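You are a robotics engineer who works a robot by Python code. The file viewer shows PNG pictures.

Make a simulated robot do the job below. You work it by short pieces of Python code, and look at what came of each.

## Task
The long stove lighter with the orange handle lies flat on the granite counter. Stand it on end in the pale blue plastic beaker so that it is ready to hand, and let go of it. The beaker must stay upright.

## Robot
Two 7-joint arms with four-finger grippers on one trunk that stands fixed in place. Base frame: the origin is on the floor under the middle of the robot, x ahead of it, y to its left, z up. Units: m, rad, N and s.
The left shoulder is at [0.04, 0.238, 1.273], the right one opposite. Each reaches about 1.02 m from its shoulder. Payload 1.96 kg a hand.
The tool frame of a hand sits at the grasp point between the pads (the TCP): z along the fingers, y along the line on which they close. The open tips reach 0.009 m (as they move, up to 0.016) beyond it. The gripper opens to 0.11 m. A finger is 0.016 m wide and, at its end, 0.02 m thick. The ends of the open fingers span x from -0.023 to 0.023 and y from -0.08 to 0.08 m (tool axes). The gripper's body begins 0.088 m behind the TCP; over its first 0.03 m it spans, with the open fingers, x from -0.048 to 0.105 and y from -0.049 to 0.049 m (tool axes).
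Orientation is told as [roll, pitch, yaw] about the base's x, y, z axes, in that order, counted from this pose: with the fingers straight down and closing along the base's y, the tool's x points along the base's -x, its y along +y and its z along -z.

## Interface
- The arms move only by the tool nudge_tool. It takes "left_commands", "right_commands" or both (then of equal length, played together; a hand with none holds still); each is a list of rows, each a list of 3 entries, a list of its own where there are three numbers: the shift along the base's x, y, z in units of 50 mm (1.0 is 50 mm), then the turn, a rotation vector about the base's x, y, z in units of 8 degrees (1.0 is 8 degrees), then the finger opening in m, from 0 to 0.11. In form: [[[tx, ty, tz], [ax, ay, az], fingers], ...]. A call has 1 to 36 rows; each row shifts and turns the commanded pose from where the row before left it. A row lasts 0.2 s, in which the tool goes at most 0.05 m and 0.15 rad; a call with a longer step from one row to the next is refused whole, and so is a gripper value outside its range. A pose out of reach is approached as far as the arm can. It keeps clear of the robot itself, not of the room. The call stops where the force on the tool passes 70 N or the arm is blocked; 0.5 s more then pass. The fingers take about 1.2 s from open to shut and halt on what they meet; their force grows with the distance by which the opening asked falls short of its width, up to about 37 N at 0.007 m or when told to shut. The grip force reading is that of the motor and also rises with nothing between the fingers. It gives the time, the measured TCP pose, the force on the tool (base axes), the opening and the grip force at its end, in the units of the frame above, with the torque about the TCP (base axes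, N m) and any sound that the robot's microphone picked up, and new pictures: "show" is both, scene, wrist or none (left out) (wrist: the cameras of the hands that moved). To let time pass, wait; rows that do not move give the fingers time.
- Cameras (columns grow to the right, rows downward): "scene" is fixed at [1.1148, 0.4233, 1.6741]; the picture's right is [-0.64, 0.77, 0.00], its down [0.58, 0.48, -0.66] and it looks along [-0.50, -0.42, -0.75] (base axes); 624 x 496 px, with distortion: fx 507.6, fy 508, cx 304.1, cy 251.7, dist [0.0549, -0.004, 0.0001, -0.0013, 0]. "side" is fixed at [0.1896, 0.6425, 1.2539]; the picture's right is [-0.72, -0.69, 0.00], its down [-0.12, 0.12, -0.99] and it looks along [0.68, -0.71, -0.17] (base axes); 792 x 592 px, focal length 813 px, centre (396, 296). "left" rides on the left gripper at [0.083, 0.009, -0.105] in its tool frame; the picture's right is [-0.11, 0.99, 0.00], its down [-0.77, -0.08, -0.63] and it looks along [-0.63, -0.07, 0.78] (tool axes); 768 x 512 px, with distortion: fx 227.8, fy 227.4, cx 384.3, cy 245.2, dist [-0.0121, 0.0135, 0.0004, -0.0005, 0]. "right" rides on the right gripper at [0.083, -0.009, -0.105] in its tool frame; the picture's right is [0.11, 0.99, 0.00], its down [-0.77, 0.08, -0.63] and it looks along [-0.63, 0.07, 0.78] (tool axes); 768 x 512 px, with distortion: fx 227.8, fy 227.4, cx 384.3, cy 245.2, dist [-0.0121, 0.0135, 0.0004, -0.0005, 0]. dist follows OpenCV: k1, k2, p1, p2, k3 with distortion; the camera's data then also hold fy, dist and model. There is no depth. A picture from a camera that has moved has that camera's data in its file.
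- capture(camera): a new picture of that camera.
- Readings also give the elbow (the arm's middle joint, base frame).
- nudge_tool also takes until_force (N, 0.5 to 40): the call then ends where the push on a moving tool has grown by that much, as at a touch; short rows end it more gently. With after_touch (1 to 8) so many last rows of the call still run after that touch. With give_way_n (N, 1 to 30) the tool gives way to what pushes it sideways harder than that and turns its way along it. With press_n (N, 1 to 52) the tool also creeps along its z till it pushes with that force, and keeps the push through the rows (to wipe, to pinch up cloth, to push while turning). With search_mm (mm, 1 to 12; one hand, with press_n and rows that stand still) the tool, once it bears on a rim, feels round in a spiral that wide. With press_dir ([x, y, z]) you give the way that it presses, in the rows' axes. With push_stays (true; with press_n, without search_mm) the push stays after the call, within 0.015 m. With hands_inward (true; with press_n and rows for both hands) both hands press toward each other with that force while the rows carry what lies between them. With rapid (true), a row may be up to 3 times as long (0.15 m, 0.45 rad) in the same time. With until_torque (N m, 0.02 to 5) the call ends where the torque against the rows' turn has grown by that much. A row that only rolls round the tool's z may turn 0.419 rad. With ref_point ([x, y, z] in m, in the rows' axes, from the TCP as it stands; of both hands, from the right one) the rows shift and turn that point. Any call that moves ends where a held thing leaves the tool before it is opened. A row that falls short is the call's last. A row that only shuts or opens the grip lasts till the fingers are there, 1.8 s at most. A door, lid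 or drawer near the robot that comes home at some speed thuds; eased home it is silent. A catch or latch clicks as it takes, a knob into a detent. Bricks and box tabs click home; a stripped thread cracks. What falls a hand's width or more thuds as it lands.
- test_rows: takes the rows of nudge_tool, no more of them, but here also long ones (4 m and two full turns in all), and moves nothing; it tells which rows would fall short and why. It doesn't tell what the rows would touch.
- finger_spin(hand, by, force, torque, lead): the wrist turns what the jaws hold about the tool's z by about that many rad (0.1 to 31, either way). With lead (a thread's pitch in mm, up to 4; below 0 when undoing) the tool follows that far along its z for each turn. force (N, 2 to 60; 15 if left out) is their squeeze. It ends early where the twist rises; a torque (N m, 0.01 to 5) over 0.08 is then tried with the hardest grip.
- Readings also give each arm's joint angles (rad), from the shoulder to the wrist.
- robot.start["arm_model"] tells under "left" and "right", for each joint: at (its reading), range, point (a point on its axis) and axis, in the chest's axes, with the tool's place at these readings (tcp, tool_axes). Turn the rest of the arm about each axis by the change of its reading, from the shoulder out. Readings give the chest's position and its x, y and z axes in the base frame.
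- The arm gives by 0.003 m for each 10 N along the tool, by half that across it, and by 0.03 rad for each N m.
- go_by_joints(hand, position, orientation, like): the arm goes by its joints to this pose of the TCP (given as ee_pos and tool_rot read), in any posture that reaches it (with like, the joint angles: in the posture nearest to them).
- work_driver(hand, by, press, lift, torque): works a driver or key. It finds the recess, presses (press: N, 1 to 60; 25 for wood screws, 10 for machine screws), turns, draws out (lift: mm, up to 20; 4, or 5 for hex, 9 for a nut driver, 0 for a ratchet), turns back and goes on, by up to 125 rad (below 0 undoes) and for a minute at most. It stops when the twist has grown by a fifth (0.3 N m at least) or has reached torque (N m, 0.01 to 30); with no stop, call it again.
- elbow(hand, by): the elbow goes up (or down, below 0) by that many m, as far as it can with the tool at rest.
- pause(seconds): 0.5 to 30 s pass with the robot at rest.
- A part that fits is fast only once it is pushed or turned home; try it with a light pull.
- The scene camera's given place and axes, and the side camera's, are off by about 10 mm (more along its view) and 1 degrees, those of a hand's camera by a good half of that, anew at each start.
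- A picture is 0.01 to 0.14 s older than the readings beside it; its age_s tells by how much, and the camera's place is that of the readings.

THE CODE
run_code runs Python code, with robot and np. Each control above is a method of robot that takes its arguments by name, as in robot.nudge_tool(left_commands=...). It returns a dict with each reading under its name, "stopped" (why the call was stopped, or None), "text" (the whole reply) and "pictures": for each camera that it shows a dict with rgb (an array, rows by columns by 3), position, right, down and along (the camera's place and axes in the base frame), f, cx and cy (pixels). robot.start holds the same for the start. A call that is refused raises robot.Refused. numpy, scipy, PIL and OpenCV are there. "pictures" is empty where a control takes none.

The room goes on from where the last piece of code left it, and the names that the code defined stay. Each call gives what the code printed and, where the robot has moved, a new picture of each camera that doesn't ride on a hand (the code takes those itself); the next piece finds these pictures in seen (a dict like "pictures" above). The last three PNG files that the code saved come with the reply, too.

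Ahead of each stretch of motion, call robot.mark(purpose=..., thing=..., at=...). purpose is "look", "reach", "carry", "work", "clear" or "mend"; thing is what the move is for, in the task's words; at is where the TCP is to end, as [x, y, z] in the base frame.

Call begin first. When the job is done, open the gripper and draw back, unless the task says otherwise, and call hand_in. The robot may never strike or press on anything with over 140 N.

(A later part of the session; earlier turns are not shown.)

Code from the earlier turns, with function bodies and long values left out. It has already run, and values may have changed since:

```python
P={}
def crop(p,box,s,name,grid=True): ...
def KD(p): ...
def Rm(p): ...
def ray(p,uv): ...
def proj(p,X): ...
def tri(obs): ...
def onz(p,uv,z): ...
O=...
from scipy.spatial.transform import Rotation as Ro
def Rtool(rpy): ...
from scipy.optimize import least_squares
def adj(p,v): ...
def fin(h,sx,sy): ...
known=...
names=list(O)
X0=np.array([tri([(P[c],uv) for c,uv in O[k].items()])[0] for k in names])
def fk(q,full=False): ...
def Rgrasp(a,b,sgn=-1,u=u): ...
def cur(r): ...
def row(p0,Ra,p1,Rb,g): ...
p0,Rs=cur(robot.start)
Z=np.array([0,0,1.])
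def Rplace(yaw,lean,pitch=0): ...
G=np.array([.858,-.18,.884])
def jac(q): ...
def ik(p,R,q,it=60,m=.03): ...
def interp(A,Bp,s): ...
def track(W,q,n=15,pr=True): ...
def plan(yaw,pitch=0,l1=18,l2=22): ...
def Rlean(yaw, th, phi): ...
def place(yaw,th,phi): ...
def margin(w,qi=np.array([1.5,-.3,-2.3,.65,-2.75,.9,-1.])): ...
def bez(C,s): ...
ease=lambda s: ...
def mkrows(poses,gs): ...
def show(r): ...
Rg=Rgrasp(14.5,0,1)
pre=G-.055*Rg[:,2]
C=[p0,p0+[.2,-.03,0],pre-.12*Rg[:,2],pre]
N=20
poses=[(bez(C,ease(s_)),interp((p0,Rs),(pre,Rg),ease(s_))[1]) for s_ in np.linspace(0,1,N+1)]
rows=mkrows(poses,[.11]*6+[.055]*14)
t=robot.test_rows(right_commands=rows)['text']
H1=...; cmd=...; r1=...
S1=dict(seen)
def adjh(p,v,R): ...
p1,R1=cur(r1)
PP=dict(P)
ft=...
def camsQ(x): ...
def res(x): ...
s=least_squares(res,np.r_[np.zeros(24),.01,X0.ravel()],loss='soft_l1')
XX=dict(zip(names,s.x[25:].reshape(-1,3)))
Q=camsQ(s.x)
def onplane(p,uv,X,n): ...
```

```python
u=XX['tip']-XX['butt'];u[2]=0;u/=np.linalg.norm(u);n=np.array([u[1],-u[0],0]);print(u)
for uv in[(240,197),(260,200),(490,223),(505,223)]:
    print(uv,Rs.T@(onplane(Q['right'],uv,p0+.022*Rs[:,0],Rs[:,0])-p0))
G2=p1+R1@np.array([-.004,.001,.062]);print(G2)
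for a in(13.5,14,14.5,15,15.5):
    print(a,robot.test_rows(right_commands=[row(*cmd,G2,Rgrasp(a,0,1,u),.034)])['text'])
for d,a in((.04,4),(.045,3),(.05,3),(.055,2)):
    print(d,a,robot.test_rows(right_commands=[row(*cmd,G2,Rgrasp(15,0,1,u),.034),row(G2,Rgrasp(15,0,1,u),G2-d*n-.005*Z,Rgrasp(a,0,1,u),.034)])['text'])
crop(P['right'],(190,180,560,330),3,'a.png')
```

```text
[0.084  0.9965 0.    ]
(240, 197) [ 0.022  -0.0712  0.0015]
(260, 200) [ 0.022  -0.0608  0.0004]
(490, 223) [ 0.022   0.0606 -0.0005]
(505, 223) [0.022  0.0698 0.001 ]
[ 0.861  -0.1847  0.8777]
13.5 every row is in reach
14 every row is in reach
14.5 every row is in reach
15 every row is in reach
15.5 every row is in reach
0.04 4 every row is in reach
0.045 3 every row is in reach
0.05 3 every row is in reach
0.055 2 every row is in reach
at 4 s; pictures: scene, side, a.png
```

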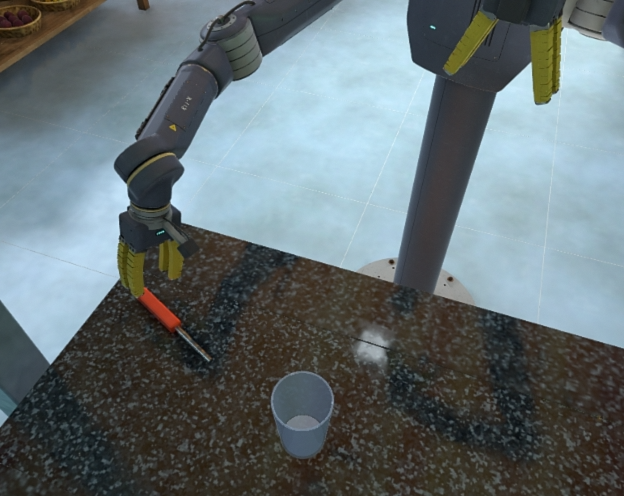

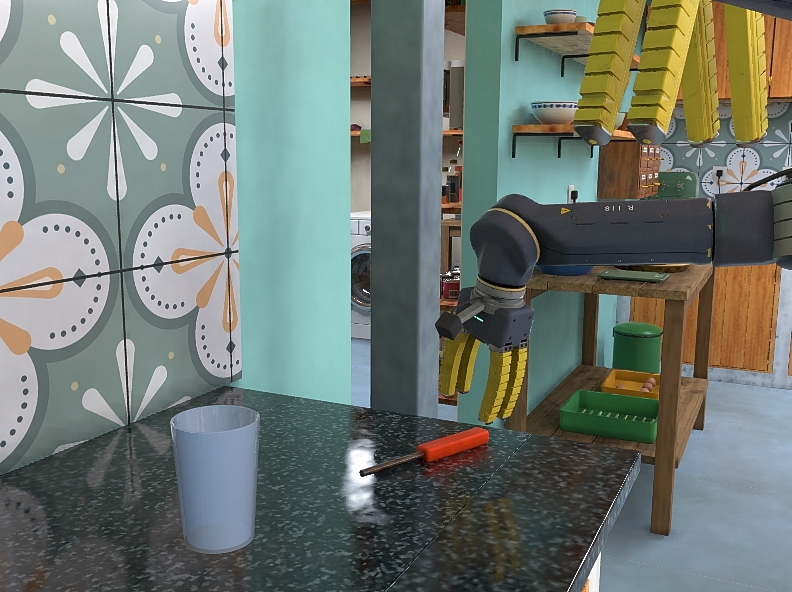

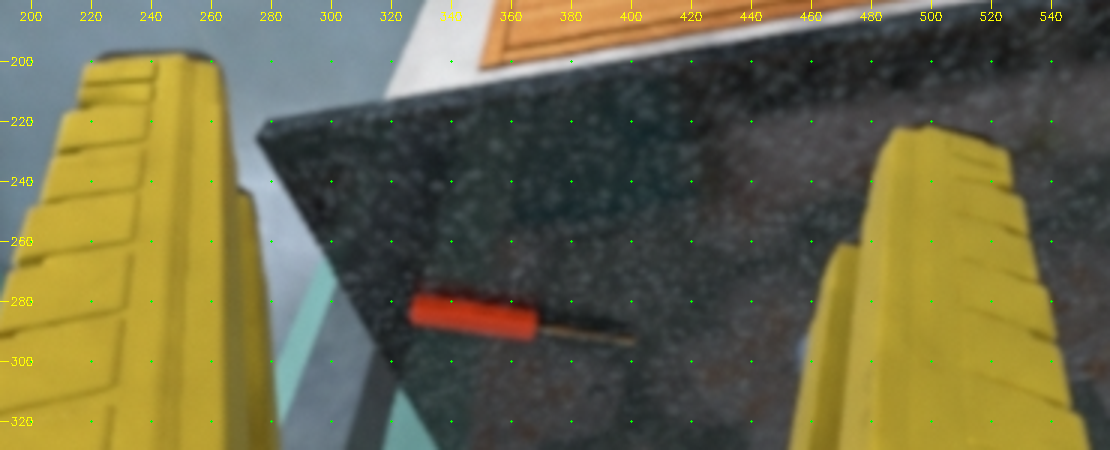

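```python
Rg=Rgrasp(13.5,0,1,u)
ss=np.array([0,5,10,15,20,25,30,35,40,44,47,49,50.5,52,53.5,55,56.5,58,59.5,61,62])/62
poses=[interp(cmd,(G2,Rg),s_) for s_ in ss]
rows=mkrows(poses,.036)
robot.mark(purpose='reach',thing='long stove lighter with the orange handle',at=list(map(float,G2)))
r=robot.nudge_tool(right_commands=rows,until_force=2.5,show='wrist');show(r);print(r['text'][:400])
H2=r['pictures']['right'];r2=r
crop(H2,(260,100,520,340),4,'a.png')
crop(robot.capture(camera='side')['pictures']['side'],(400,380,520,480),8,'b.png')
crop(robot.capture(camera='scene')['pictures']['scene'],(110,255,210,345),9,'c.png')
```

```text
max step 0.005005665294323808 0.0014516777365730545
stopped stopped in row 19 (right hand): the force on the tool changed by as much as was asked; the commanded pose now lies on the row's line, as far along as the tool got
time 8.7
right_ee_pos [0.8586, -0.1832, 0.8816]
right_tool_rot [0.242, -0.003, -1.653]
right_wrist_force [-0.6, -0.5, 0.4]
right_wrist_torque [0.0, 0.04, 0.03]
right_gripper_width 0.0367
right_finger_force 3.9
right_joint angles [1.316, 0.077, -1.342, 0.358, -2.344, 1.395, -1.585]
right_elbow [0.468, -0.241, 1.1659]
time: 8.7
left_ee_pos: [0.4, 0.1963, 1.2739]
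left_tool_rot: [-0.001, -0.001, 0.036]
left_wrist_force: [1.5, 0.3, -0.1]
left_wrist_torque: [0.0, 0.0, -0.02]
left_gripper_width: 0.1101
left_finger_force: 0.0
left_joint angles: [1.854, 0.75, -1.206, 2.185, -1.974, 2.409, -2.466]
left_elbow: [0.3683, 0.5196, 1.3832]
right_ee_pos: [0.8586, -0.1832, 0.8816]
right_tool_rot: [0.242, -0.003, -1.653]
right_
at 9 s; pictures: scene, side, a.png, b.png, c.png
```

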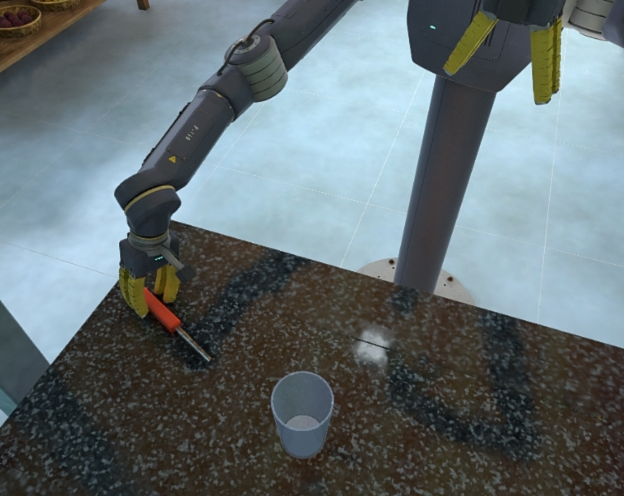

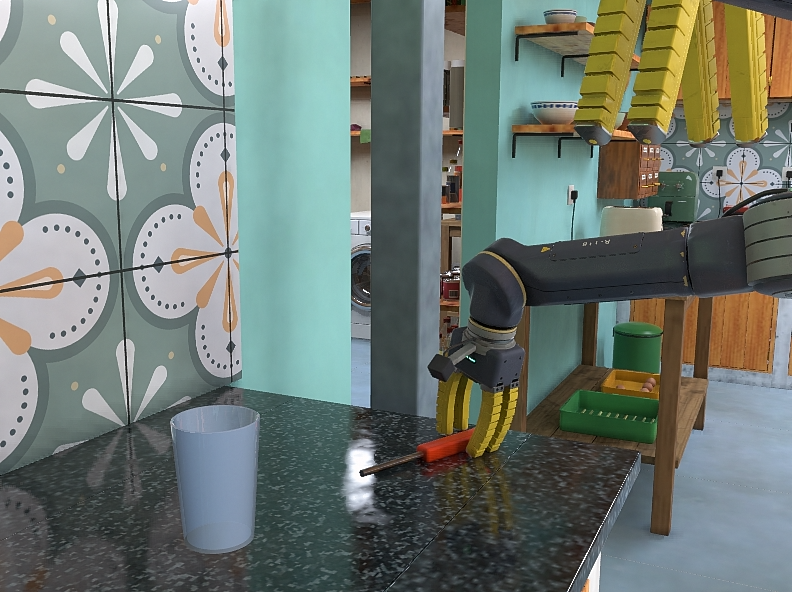

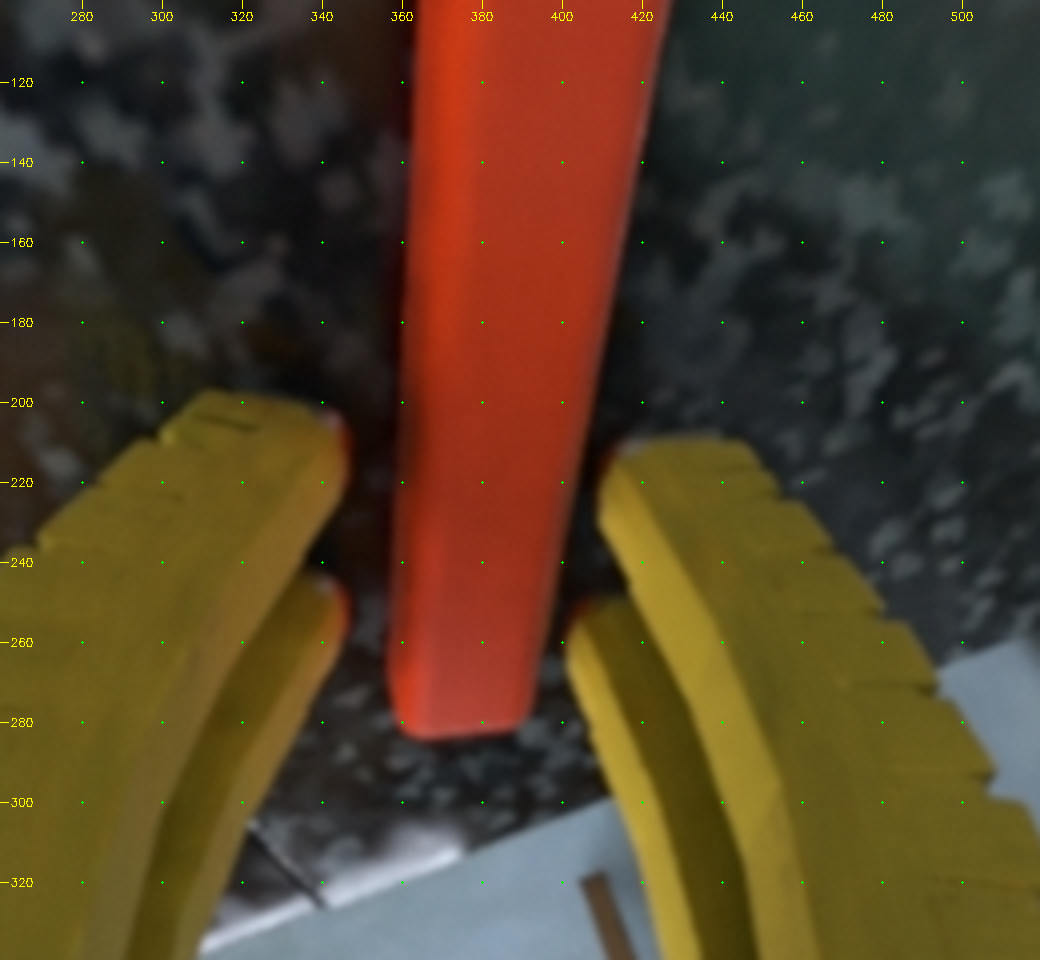

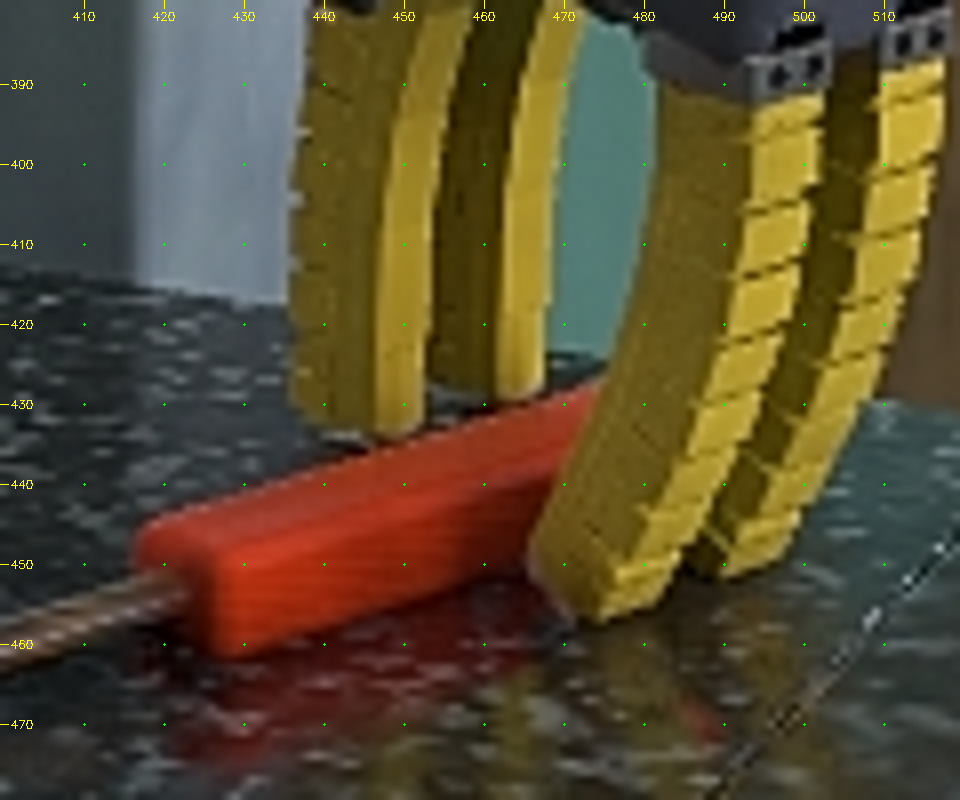

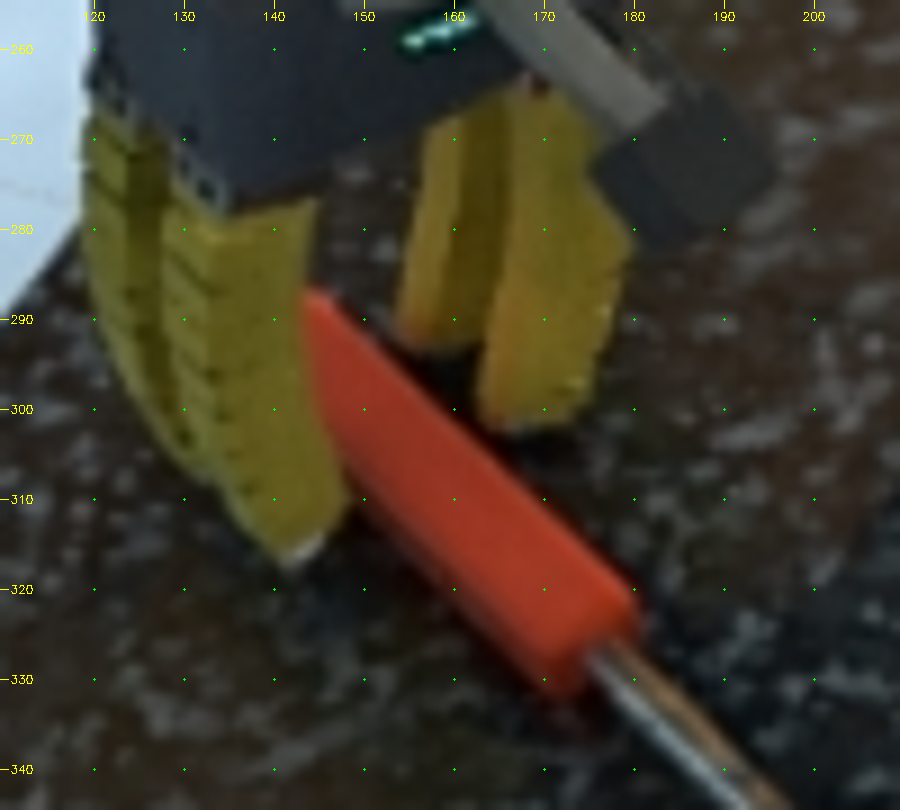

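```python
p2,R2=cur(r2)
dl=G2-pre;s_=((p2-pre)@dl)/(dl@dl);cmd2=interp(cmd,(G2,Rg),s_);print(cmd2[0],s_)
for uv in[(450,433.5),(448,434)]:
    print(onplane(Q['side'],uv,p2+.017*R2[:,0],R2[:,0]))
print(onplane(Q['side'],(474,457.5),p2+.02*R2[:,0],R2[:,0]),onplane(Q['side'],(447,435.5),p2+.017*R2[:,0],R2[:,0]))
piv=np.array([0,-.031,.014]);pv=cmd2[0]+cmd2[1]@piv
def rake(d,a):
    R=Rgrasp(a,0,1,u);return pv-d*n-R@piv,R
for d,al in((0,(13,12.5,12)),(.004,(12,11.5,11)),(.01,(10.5,10,9.5)),(.045,(2,1.5,1))):
    for a in al:
        w=rake(d,a);q,e,_=ik(*w,np.array(r2['right_joint angles']))
        print(d,a,w[0],q[3].round(2),robot.test_rows(right_commands=[row(*cmd2,*w,.036)])['text'][:90])
```

```text
[ 0.8598 -0.1843  0.882 ] 0.9279774708366447
[ 0.8763 -0.1676  0.8841]
[ 0.8802 -0.1679  0.8824]
[ 0.828  -0.1607  0.8646] [ 0.8821 -0.1681  0.8797]
0 13 [ 0.86   -0.1843  0.8818] 0.17 every row is in reach
0 12.5 [ 0.8601 -0.1843  0.8815] 0.11 every row is in reach
0 12 [ 0.8603 -0.1843  0.8813] 0.27 every row is in reach
0.004 12 [ 0.8563 -0.184   0.8813] 0.17 every row is in reach
0.004 11.5 [ 0.8565 -0.184   0.881 ] 0.11 every row is in reach
0.004 11 [ 0.8567 -0.184   0.8808] 0.28 every row is in reach
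0.01 10.5 [ 0.8509 -0.1835  0.8806] 0.17 every row is in reach
0.01 10 [ 0.851  -0.1836  0.8803] 0.1 every row is in reach
0.01 9.5 [ 0.8512 -0.1836  0.8801] 0.28 every row is in reach
0.045 2 [ 0.8185 -0.1808  0.8762] 0.12 every row is in reach
0.045 1.5 [ 0.8187 -0.1808  0.876 ] 0.07 right hand would fall short: row 1 (row 1: the arm is stretched; short by 0.016 m and 0.08
0.045 1 [ 0.8188 -0.1808  0.8757] 0.35 right hand would fall short: row 1 (row 1: the arm is stretched; short by 0.019 m and 0.10
at 9 s; pictures: scene, side
```

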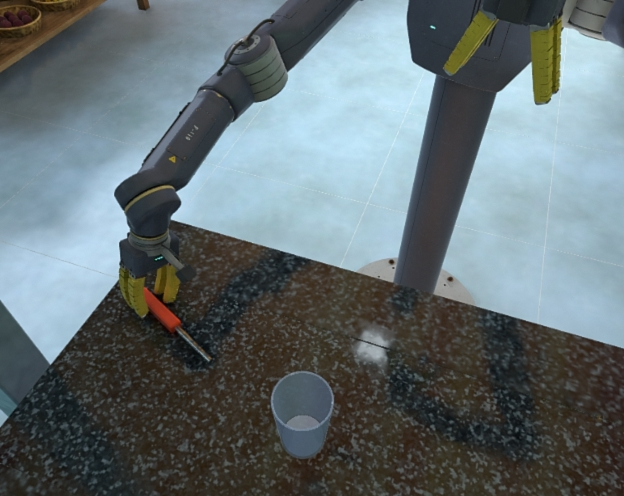

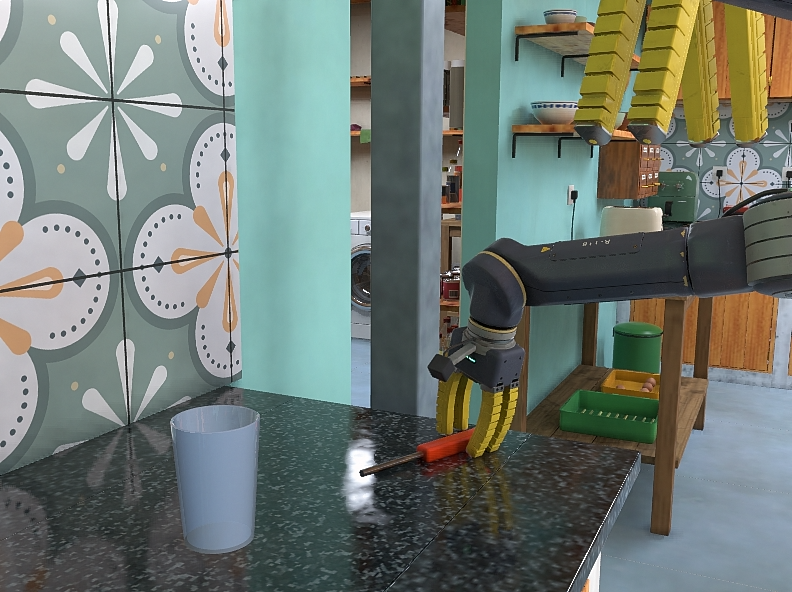

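```python
prof=[(.002,13),(.005,12.2),(.008,11.5),(.012,10.5),(.016,9.6),(.0205,8.6),(.025,7.6),(.0295,6.6),(.034,5.6),(.0385,4.6),(.0425,3.7),(.045,3.2)]
poses=[cmd2]+[rake(*x) for x in prof]
rows=mkrows(poses,[.036]*3+[.031]*9)
t=robot.test_rows(right_commands=rows)['text'];print(t)
if 'every row' in t:
    robot.mark(purpose='work',thing='long stove lighter with the orange handle',at=list(map(float,poses[-1][0])))
    r=robot.nudge_tool(right_commands=rows,until_force=10,show='wrist');show(r)
    H3=r['pictures']['right'];r3=r;cmd3=poses[-1]
    crop(H3,(260,100,520,340),4,'a.png')
    crop(robot.capture(camera='side')['pictures']['side'],(415,385,535,485),8,'b.png')
    crop(robot.capture(camera='scene')['pictures']['scene'],(125,245,225,335),9,'c.png')
```

```text
max step 0.0042401874969784275 0.01745329251994332
every row is in reach
stopped None
time 11.6
right_ee_pos [0.8168, -0.1804, 0.877]
right_tool_rot [0.056, -0.004, -1.658]
right_wrist_force [0.1, -0.8, 1.0]
right_wrist_torque [-0.02, -0.02, -0.01]
right_gripper_width 0.0318
right_finger_force 3.9
right_joint angles [1.323, 0.091, -1.391, 0.387, -2.316, 1.614, -1.663]
right_elbow [0.4758, -0.2494, 1.1698]
at 12 s; pictures: scene, side, a.png, b.png, c.png
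```

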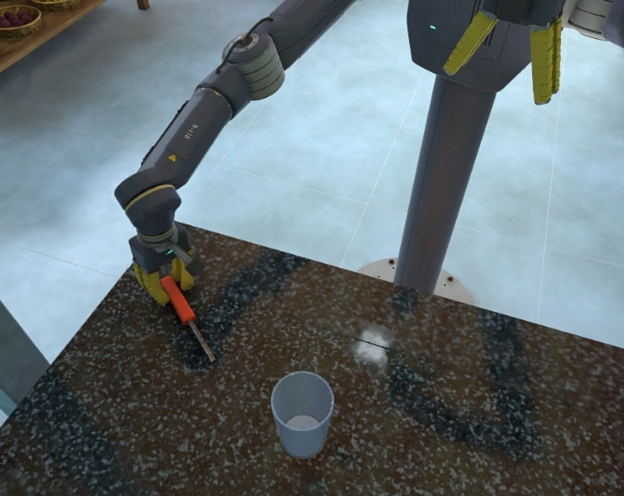

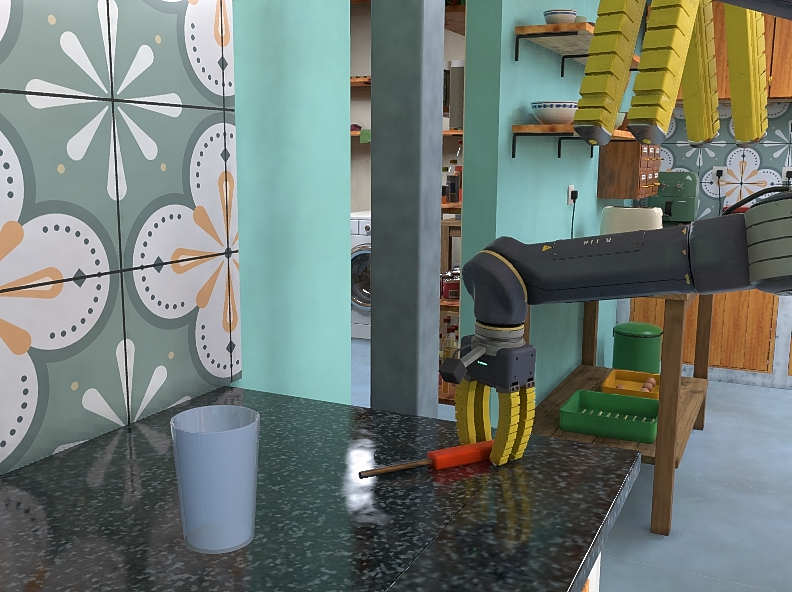

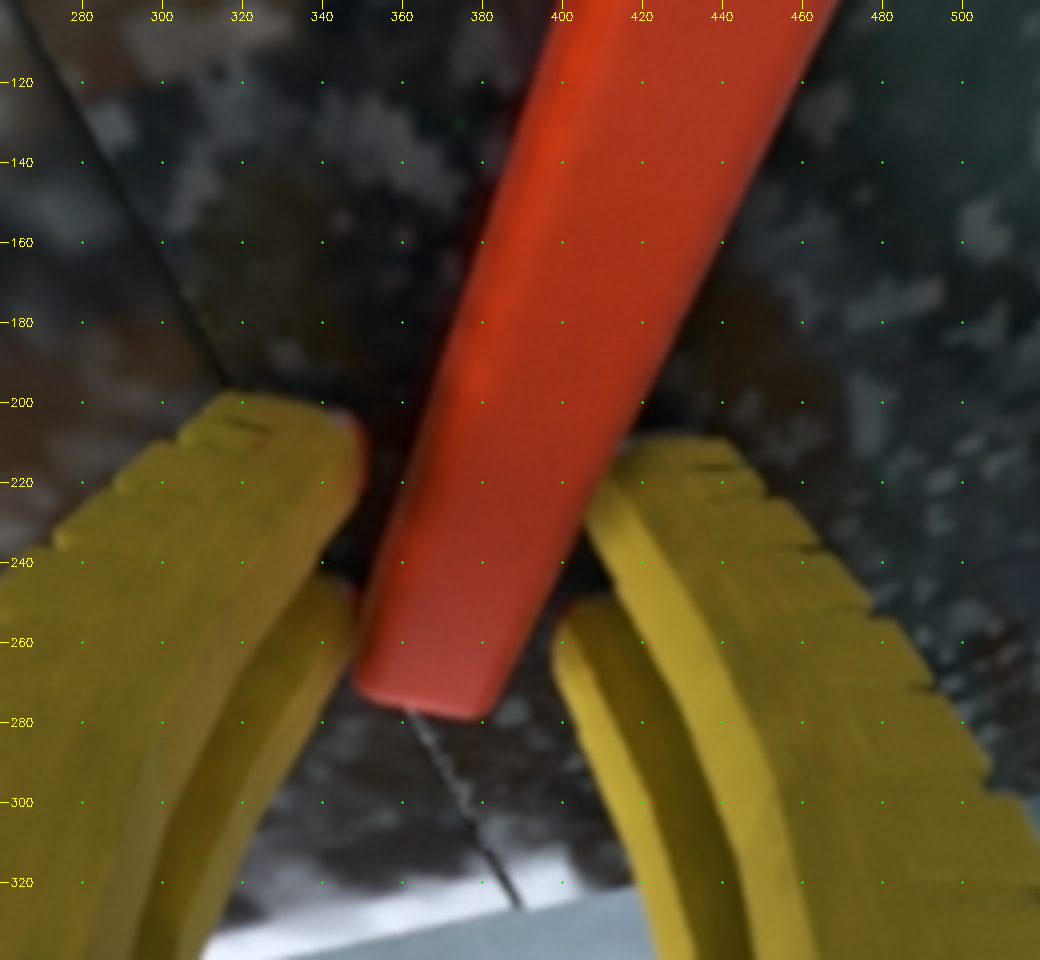

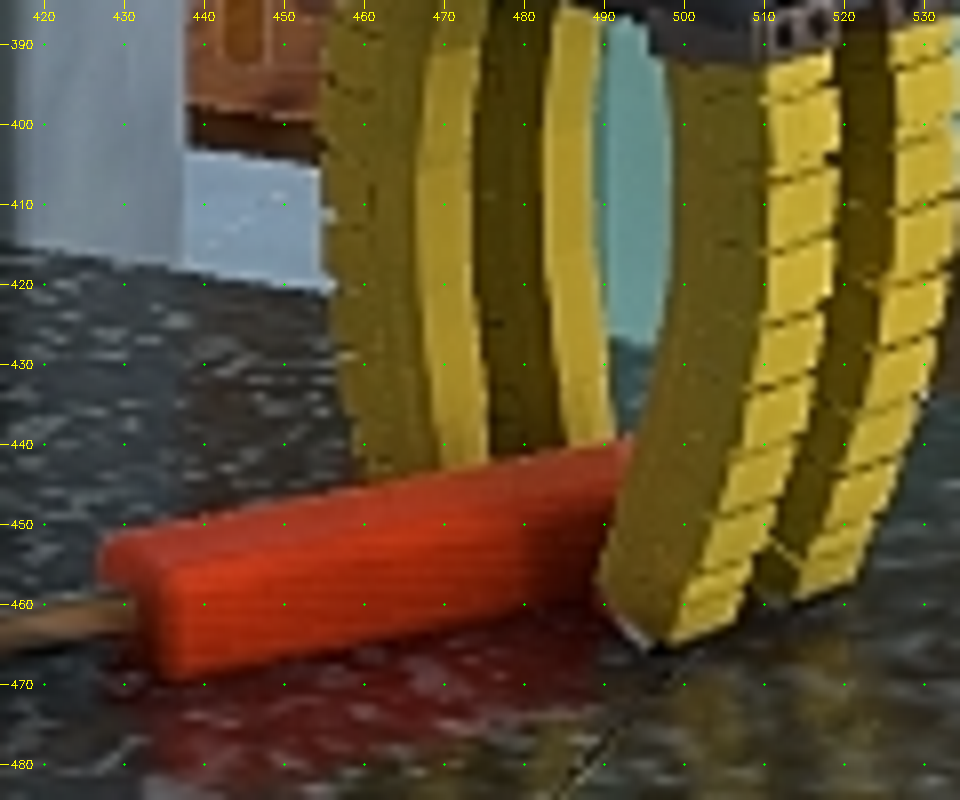

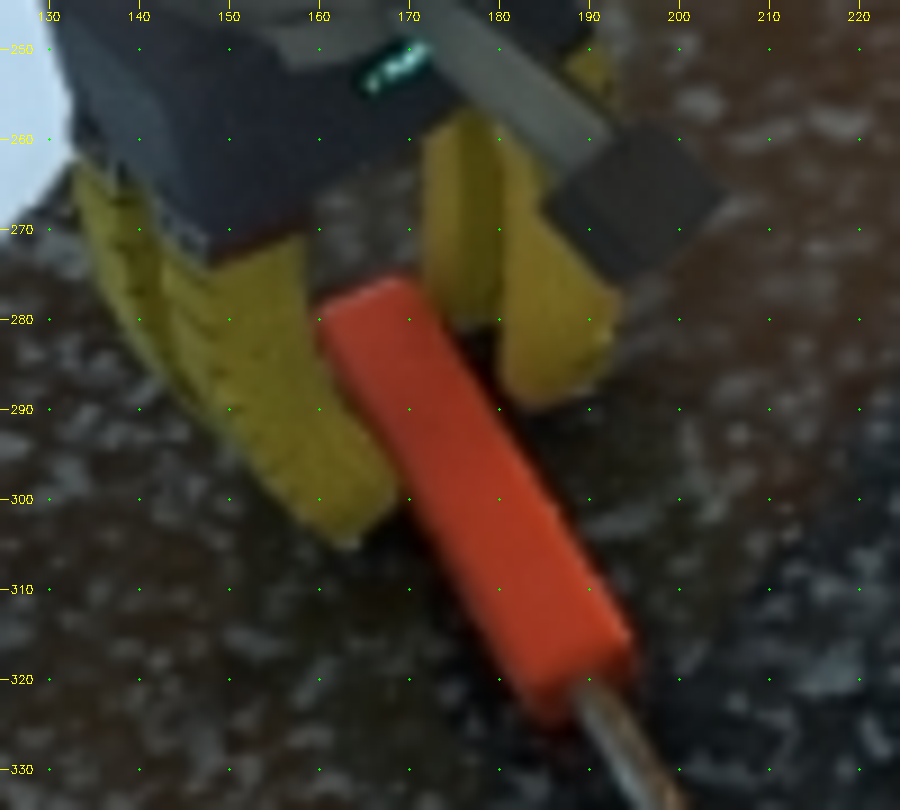

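```python
u2=Ro.from_euler('z',-9,degrees=True).apply(u)
cmd4=(cmd3[0]+[0,0.001,-.0005],Rgrasp(3,0,1,u2))
poses=[interp(cmd3,cmd4,s_) for s_ in(0,.5,1,1)]
rows=mkrows(poses,[.031,.018,.018])
t=robot.test_rows(right_commands=rows)['text'];print(t)
if 'every row' in t:
    robot.mark(purpose='reach',thing='long stove lighter with the orange handle',at=list(map(float,cmd4[0])))
    r=robot.nudge_tool(right_commands=rows,show='wrist');show(r);print(r['text'][-900:])
    H4=r['pictures']['right'];r4=r
    crop(H4,(240,0,540,320),3,'a.png')
    crop(robot.capture(camera='side')['pictures']['side'],(415,385,535,485),8,'b.png')
```

```text
max step 0.0005590169943749354 0.07855916661253196
every row is in reach
stopped None
time 13.1
right_ee_pos [0.8174, -0.1787, 0.8777]
right_tool_rot [0.053, -0.004, -1.813]
right_wrist_force [-0.4, -0.3, 1.1]
right_wrist_torque [-0.01, 0.02, 0.03]
right_gripper_width 0.0225
right_finger_force 17.3
right_joint angles [1.328, 0.058, -1.386, 0.323, -2.32, 1.613, -1.539]
right_elbow [0.4753, -0.2317, 1.1715]
time: 13.1
left_ee_pos: [0.3999, 0.1963, 1.2739]
left_tool_rot: [-0.001, -0.001, 0.036]
left_wrist_force: [-0.8, -0.8, -0.1]
left_wrist_torque: [0.01, 0.01, -0.02]
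left_gripper_width: 0.1101
left_finger_force: 0.0
left_joint angles: [1.854, 0.752, -1.206, 2.185, -1.974, 2.407, -2.466]
left_elbow: [0.3668, 0.5174, 1.3797]
right_ee_pos: [0.8174, -0.1787, 0.8777]
right_tool_rot: [0.053, -0.004, -1.813]
right_wrist_force: [-0.4, -0.3, 1.1]
right_wrist_torque: [-0.01, 0.02, 0.03]
right_gripper_width: 0.0225
right_finger_force: 17.3
right_joint angles: [1.328, 0.058, -1.386, 0.323, -2.32, 1.613, -1.539]
right_elbow: [0.4753, -0.2317, 1.1715]
right joints allow a turn about the tool's z of: [4.538, -1.396]
chest position: [-0.0009, 0.0001, 1.2731]
chest axes: [[1.0, 0.0, 0.0], [0.0, 1.0, 0.0001], [0.0, -0.0001, 1.0]]
at 13 s; pictures: scene, side, a.png, b.png
```

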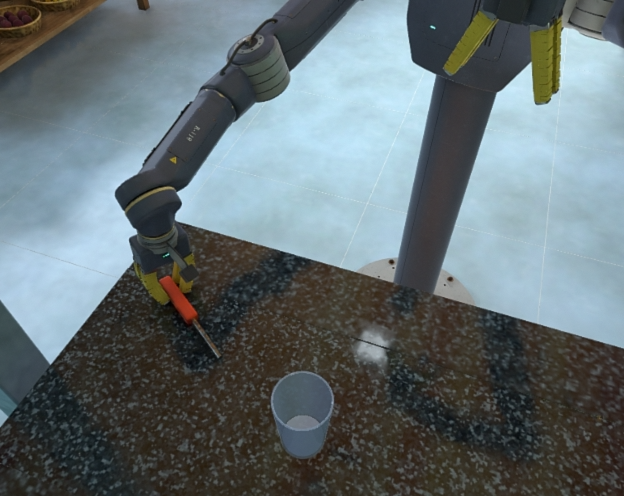

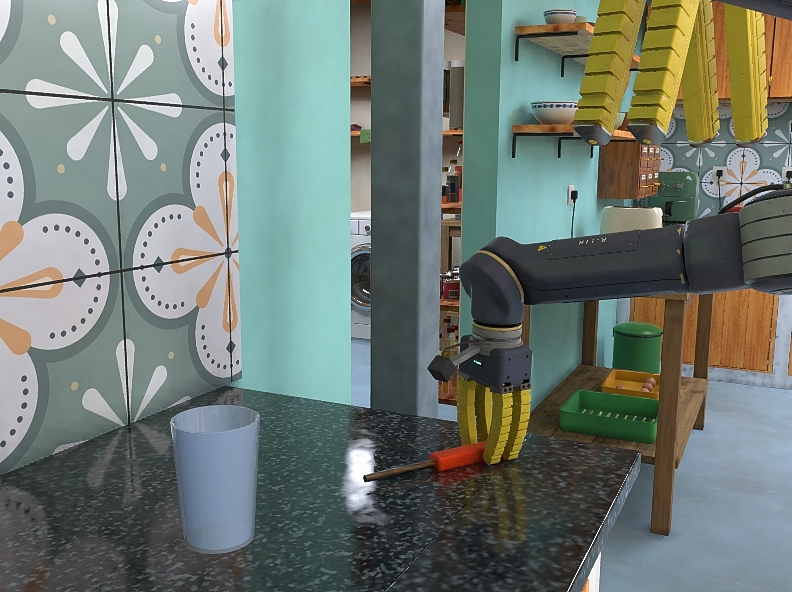

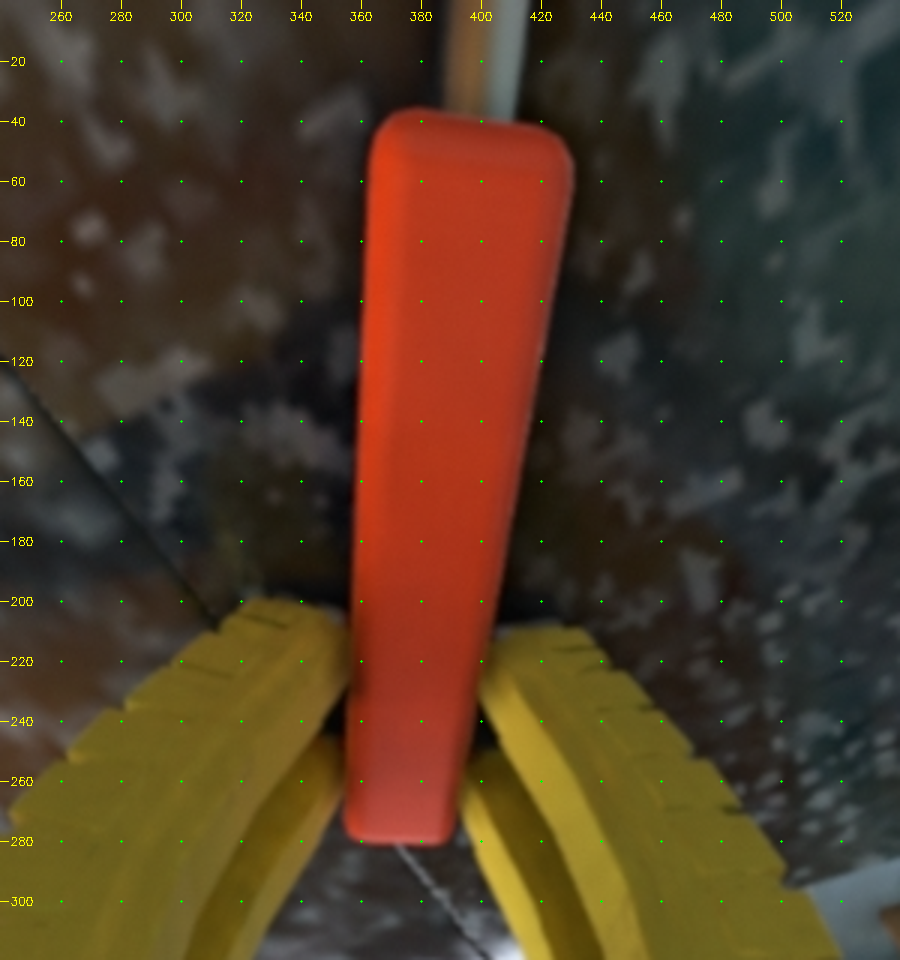

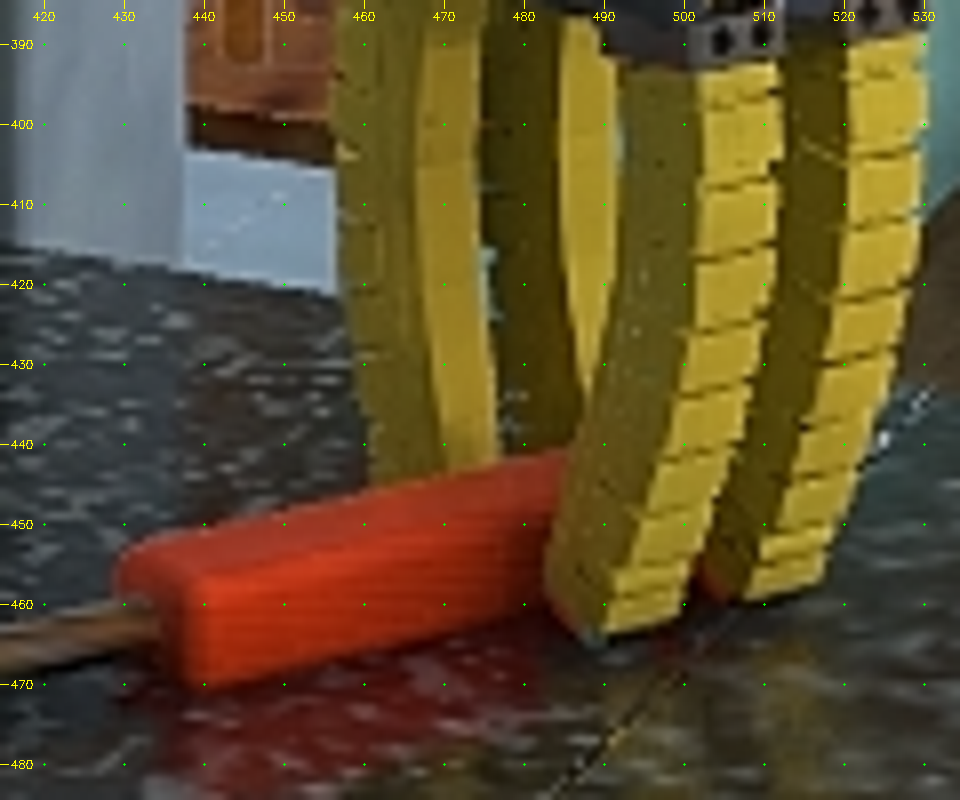

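```python
p4,R4=cur(r4)
tp=tri([(Q['scene'],(219,357.5)),(Q['side'],(365,478))]);print(tp,R4.T@(tp[0]-p4))
tipT=R4.T@(tp[0]-p4)
B=np.array([.874,.206,.8635])
cmd5=(cmd4[0]+[0,0.004,.045],Rgrasp(6,0,1,u2))
w=place(17,21,85);Ra=Rlean(15,18,80)[0]
above=(B+.155*Z-Ra@tipT,Ra)
W=[cmd4,cmd5,above,w,(w[0]-.08*w[1][:,2]+.04*Z,w[1])]
t=robot.test_rows(right_commands=[row(*W[i],*W[i+1],.018) for i in range(len(W)-1)])['text'];print(t)
track(W,np.array(r4['right_joint angles']))
if 'every row' in t:
    rows=mkrows([interp(cmd4,cmd5,ease(s_)) for s_ in np.linspace(0,1,5)],.018)
    robot.mark(purpose='carry',thing='long stove lighter with the orange handle',at=list(map(float,w[0])))
    r=robot.nudge_tool(right_commands=rows,show='wrist');show(r)
    H5=r['pictures']['right'];r5=r
    crop(H5,(240,0,540,320),3,'a.png')
    crop(robot.capture(camera='side')['pictures']['side'],(350,350,540,485),6,'b.png')
```

```text
(array([0.8636, 0.0048, 0.8734]), array([0.0003, 0.0003])) [0.1893 0.0006 0.0036]
right hand would fall short: row 3 (row 3: joint 2 at its end (1 is at the shoulder); short by 0.02 m and 0.017 rad; another posture of the arm reaches the last pose)
1 [ 1.36  0.18 -1.41  0.62 -2.36  1.67 -1.39] 0.0002 [ 0.47 -0.28  1.19]
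2 [ 1.58 -0.35 -1.66  0.39 -2.63  0.62 -2.18] 0.0001 [ 0.44 -0.05  1.27]
3 [ 1.37 -0.37 -1.68  0.2  -2.7   0.42 -2.11] 0.0816 [ 0.43 -0.05  1.19]
4 [ 1.71 -0.15 -2.11  1.07 -2.83  0.85 -1.56] 0.0335 [ 0.47 -0.14  1.32]
at 13 s; pictures: scene, side
```

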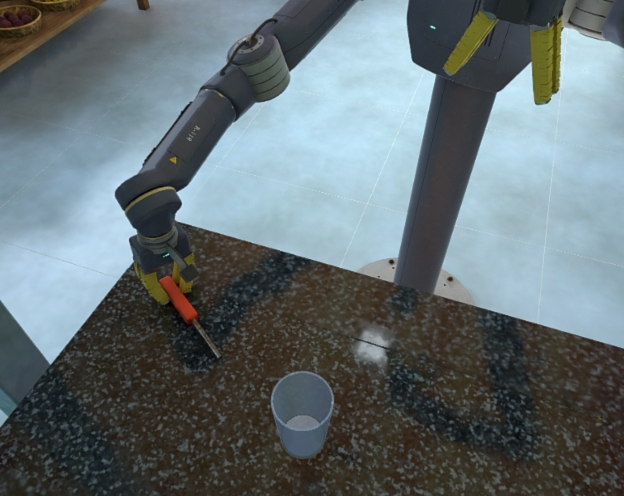

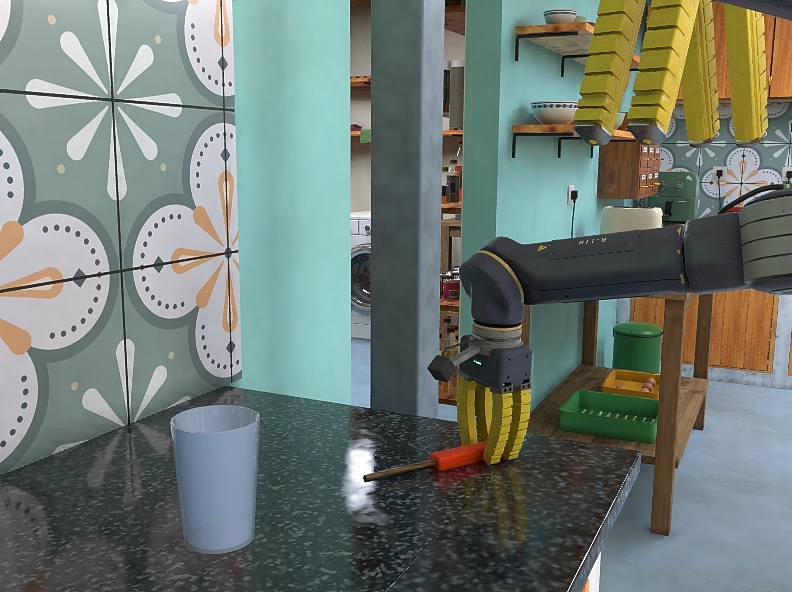

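```python
for th,phi in((22,30),(22,40),(22,50),(22,60),(22,70),(18,50),(18,60),(18,70),(18,80),(18,90),(15,70),(15,80),(15,90)):
    for yaw in(0,6,12,18,24):
        if phi>=70 and yaw<10 or phi<=40 and yaw>15: continue
        x,e=margin(place(yaw,th,phi))
        if e<1e-3 and x[7]>0.02:
            w=place(yaw,th,phi);Ra=w[1];above=(B+.155*Z-Ra@tipT,Ra)
            W=[cmd4,cmd5,above,w,(w[0]-.08*w[1][:,2]+.04*Z,w[1])]
            t=robot.test_rows(right_commands=[row(*W[i],*W[i+1],.018) for i in range(len(W)-1)])['text']
            print(th,phi,yaw,x.round(2),t[:110])
```

```text
22 30 0 [ 1.55 -0.39 -2.52  0.64 -2.83  0.92 -0.93  0.03] every row is in reach
22 40 0 [ 1.51 -0.38 -2.36  0.55 -2.81  0.87 -1.13  0.05] every row is in reach
22 40 6 [ 1.56 -0.36 -2.49  0.62 -2.79  0.73 -0.96  0.07] every row is in reach
22 50 0 [ 1.44 -0.39 -2.13  0.41 -2.84  0.81 -1.39  0.02] every row is in reach
22 50 6 [ 1.49 -0.35 -2.28  0.5  -2.77  0.69 -1.25  0.1 ] every row is in reach
22 50 12 [ 1.53 -0.34 -2.41  0.54 -2.74  0.55 -1.09  0.12] every row is in reach
22 50 18 [ 1.55 -0.33 -2.5   0.55 -2.8   0.4  -0.9   0.06] right hand would fall short: row 4 (row 4: joint 3, 5 at its end (1 is at the shoulder); short by 0.083 m and 
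22 60 6 [ 1.4  -0.39 -1.93  0.33 -2.84  0.65 -1.61  0.02] every row is in reach
22 60 12 [ 1.47 -0.36 -2.2   0.41 -2.65  0.52 -1.45  0.09] every row is in reach
22 60 18 [ 1.5  -0.35 -2.4   0.43 -2.55  0.35 -1.29  0.1 ] right hand would fall short: row 4 (row 4: joint 3, 5 at its end (1 is at the shoulder); short by 0.017 m and 
22 60 24 [ 1.51 -0.35 -2.48  0.4  -2.56  0.18 -1.16  0.08] right hand would fall short: row 4 (row 4: joint 5 at its end (1 is at the shoulder); short by 0.072 m and 0.0
18 50 6 [ 1.51 -0.37 -2.39  0.53 -2.8   0.73 -1.17  0.06] every row is in reach
18 50 12 [ 1.55 -0.36 -2.52  0.57 -2.81  0.6  -0.97  0.05] right hand would fall short: row 4 (row 4: joint 3, 5 at its end (1 is at the shoulder); short by 0.023 m and 
18 60 6 [ 1.44 -0.39 -2.16  0.39 -2.84  0.69 -1.43  0.03] every row is in reach
18 60 12 [ 1.49 -0.36 -2.32  0.47 -2.78  0.57 -1.26  0.09] every row is in reach
18 60 18 [ 1.53 -0.36 -2.49  0.5  -2.79  0.42 -1.03  0.08] right hand would fall short: row 4 (row 4: joint 3, 5 at its end (1 is at the shoulder); short by 0.073 m and 
18 70 12 [ 1.41 -0.38 -2.01  0.33 -2.83  0.54 -1.6   0.03] every row is in reach
18 70 18 [ 1.47 -0.36 -2.27  0.4  -2.7   0.4  -1.4   0.08] right hand would fall short: row 4 (row 4: joint 3, 5 at its end (1 is at the shoulder); short by 0.034 m and 
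18 70 24 [ 1.5  -0.36 -2.45  0.4  -2.73  0.24 -1.14  0.08] right hand would fall short: row 4 (row 4: joint 5 at its end (1 is at the shoulder); short by 0.096 m and 0.0
18 80 24 [ 1.46 -0.38 -2.32  0.32 -2.51  0.23 -1.54  0.04] right hand would fall short: row 4 (row 4: joint 5 at its end (1 is at the shoulder); short by 0.071 m and 0.0
15 70 12 [ 1.46 -0.38 -2.26  0.4  -2.83  0.57 -1.36  0.03] every row is in reach
15 70 18 [ 1.51 -0.38 -2.48  0.46 -2.81  0.44 -1.1   0.05] right hand would fall short: row 4 (row 4: joint 3, 5 at its end (1 is at the shoulder); short by 0.073 m and 
15 80 18 [ 1.46 -0.38 -2.26  0.39 -2.81  0.43 -1.38  0.05] right hand would fall short: row 4 (row 4: joint 3, 5 at its end (1 is at the shoulder); short by 0.049 m and 
15 90 24 [ 1.48 -0.38 -2.4   0.39 -2.82  0.3  -1.23  0.04] right hand would fall short: row 4 (row 4: joint 3, 5 at its end (1 is at the shoulder); short by 0.087 m and
at 13 s; pictures: scene, side
```

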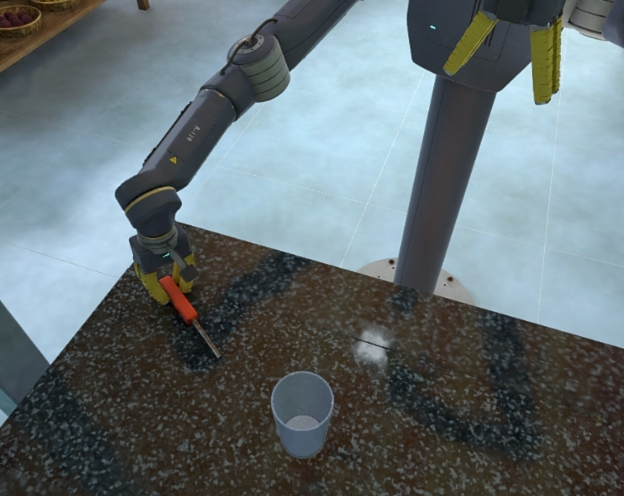

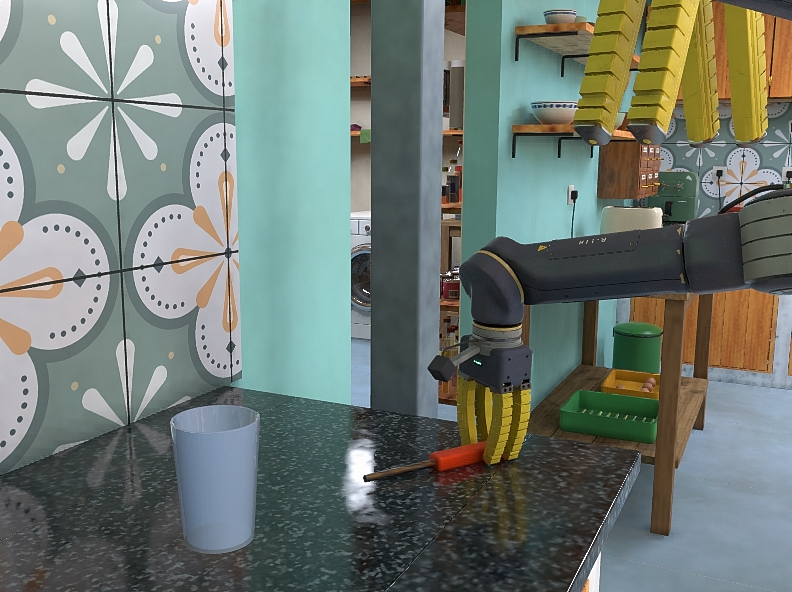

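```python
w=place(12,20,60)
rows=mkrows([interp(cmd4,cmd5,ease(s_)) for s_ in np.linspace(0,1,5)],.018)
robot.mark(purpose='carry',thing='long stove lighter with the orange handle',at=list(map(float,w[0])))
r=robot.nudge_tool(right_commands=rows,show='wrist');show(r)
H5=r['pictures']['right'];r5=r
crop(H5,(240,0,540,320),3,'a.png')
crop(robot.capture(camera='side')['pictures']['side'],(350,360,540,485),6,'b.png')
crop(robot.capture(camera='scene')['pictures']['scene'],(130,240,240,360),8,'c.png')
```

```text
max step 0.0159726328449633 0.01851201224232655
stopped None
time 14.5
right_ee_pos [0.8176, -0.1743, 0.9215]
right_tool_rot [0.1, -0.005, -1.814]
right_wrist_force [0.5, -0.7, -0.2]
right_wrist_torque [0.0, -0.02, 0.02]
right_gripper_width 0.0225
right_finger_force 16.6
right_joint angles [1.367, 0.178, -1.421, 0.621, -2.353, 1.674, -1.388]
right_elbow [0.4739, -0.2843, 1.188]
at 15 s; pictures: scene, side, a.png, b.png, c.png
```

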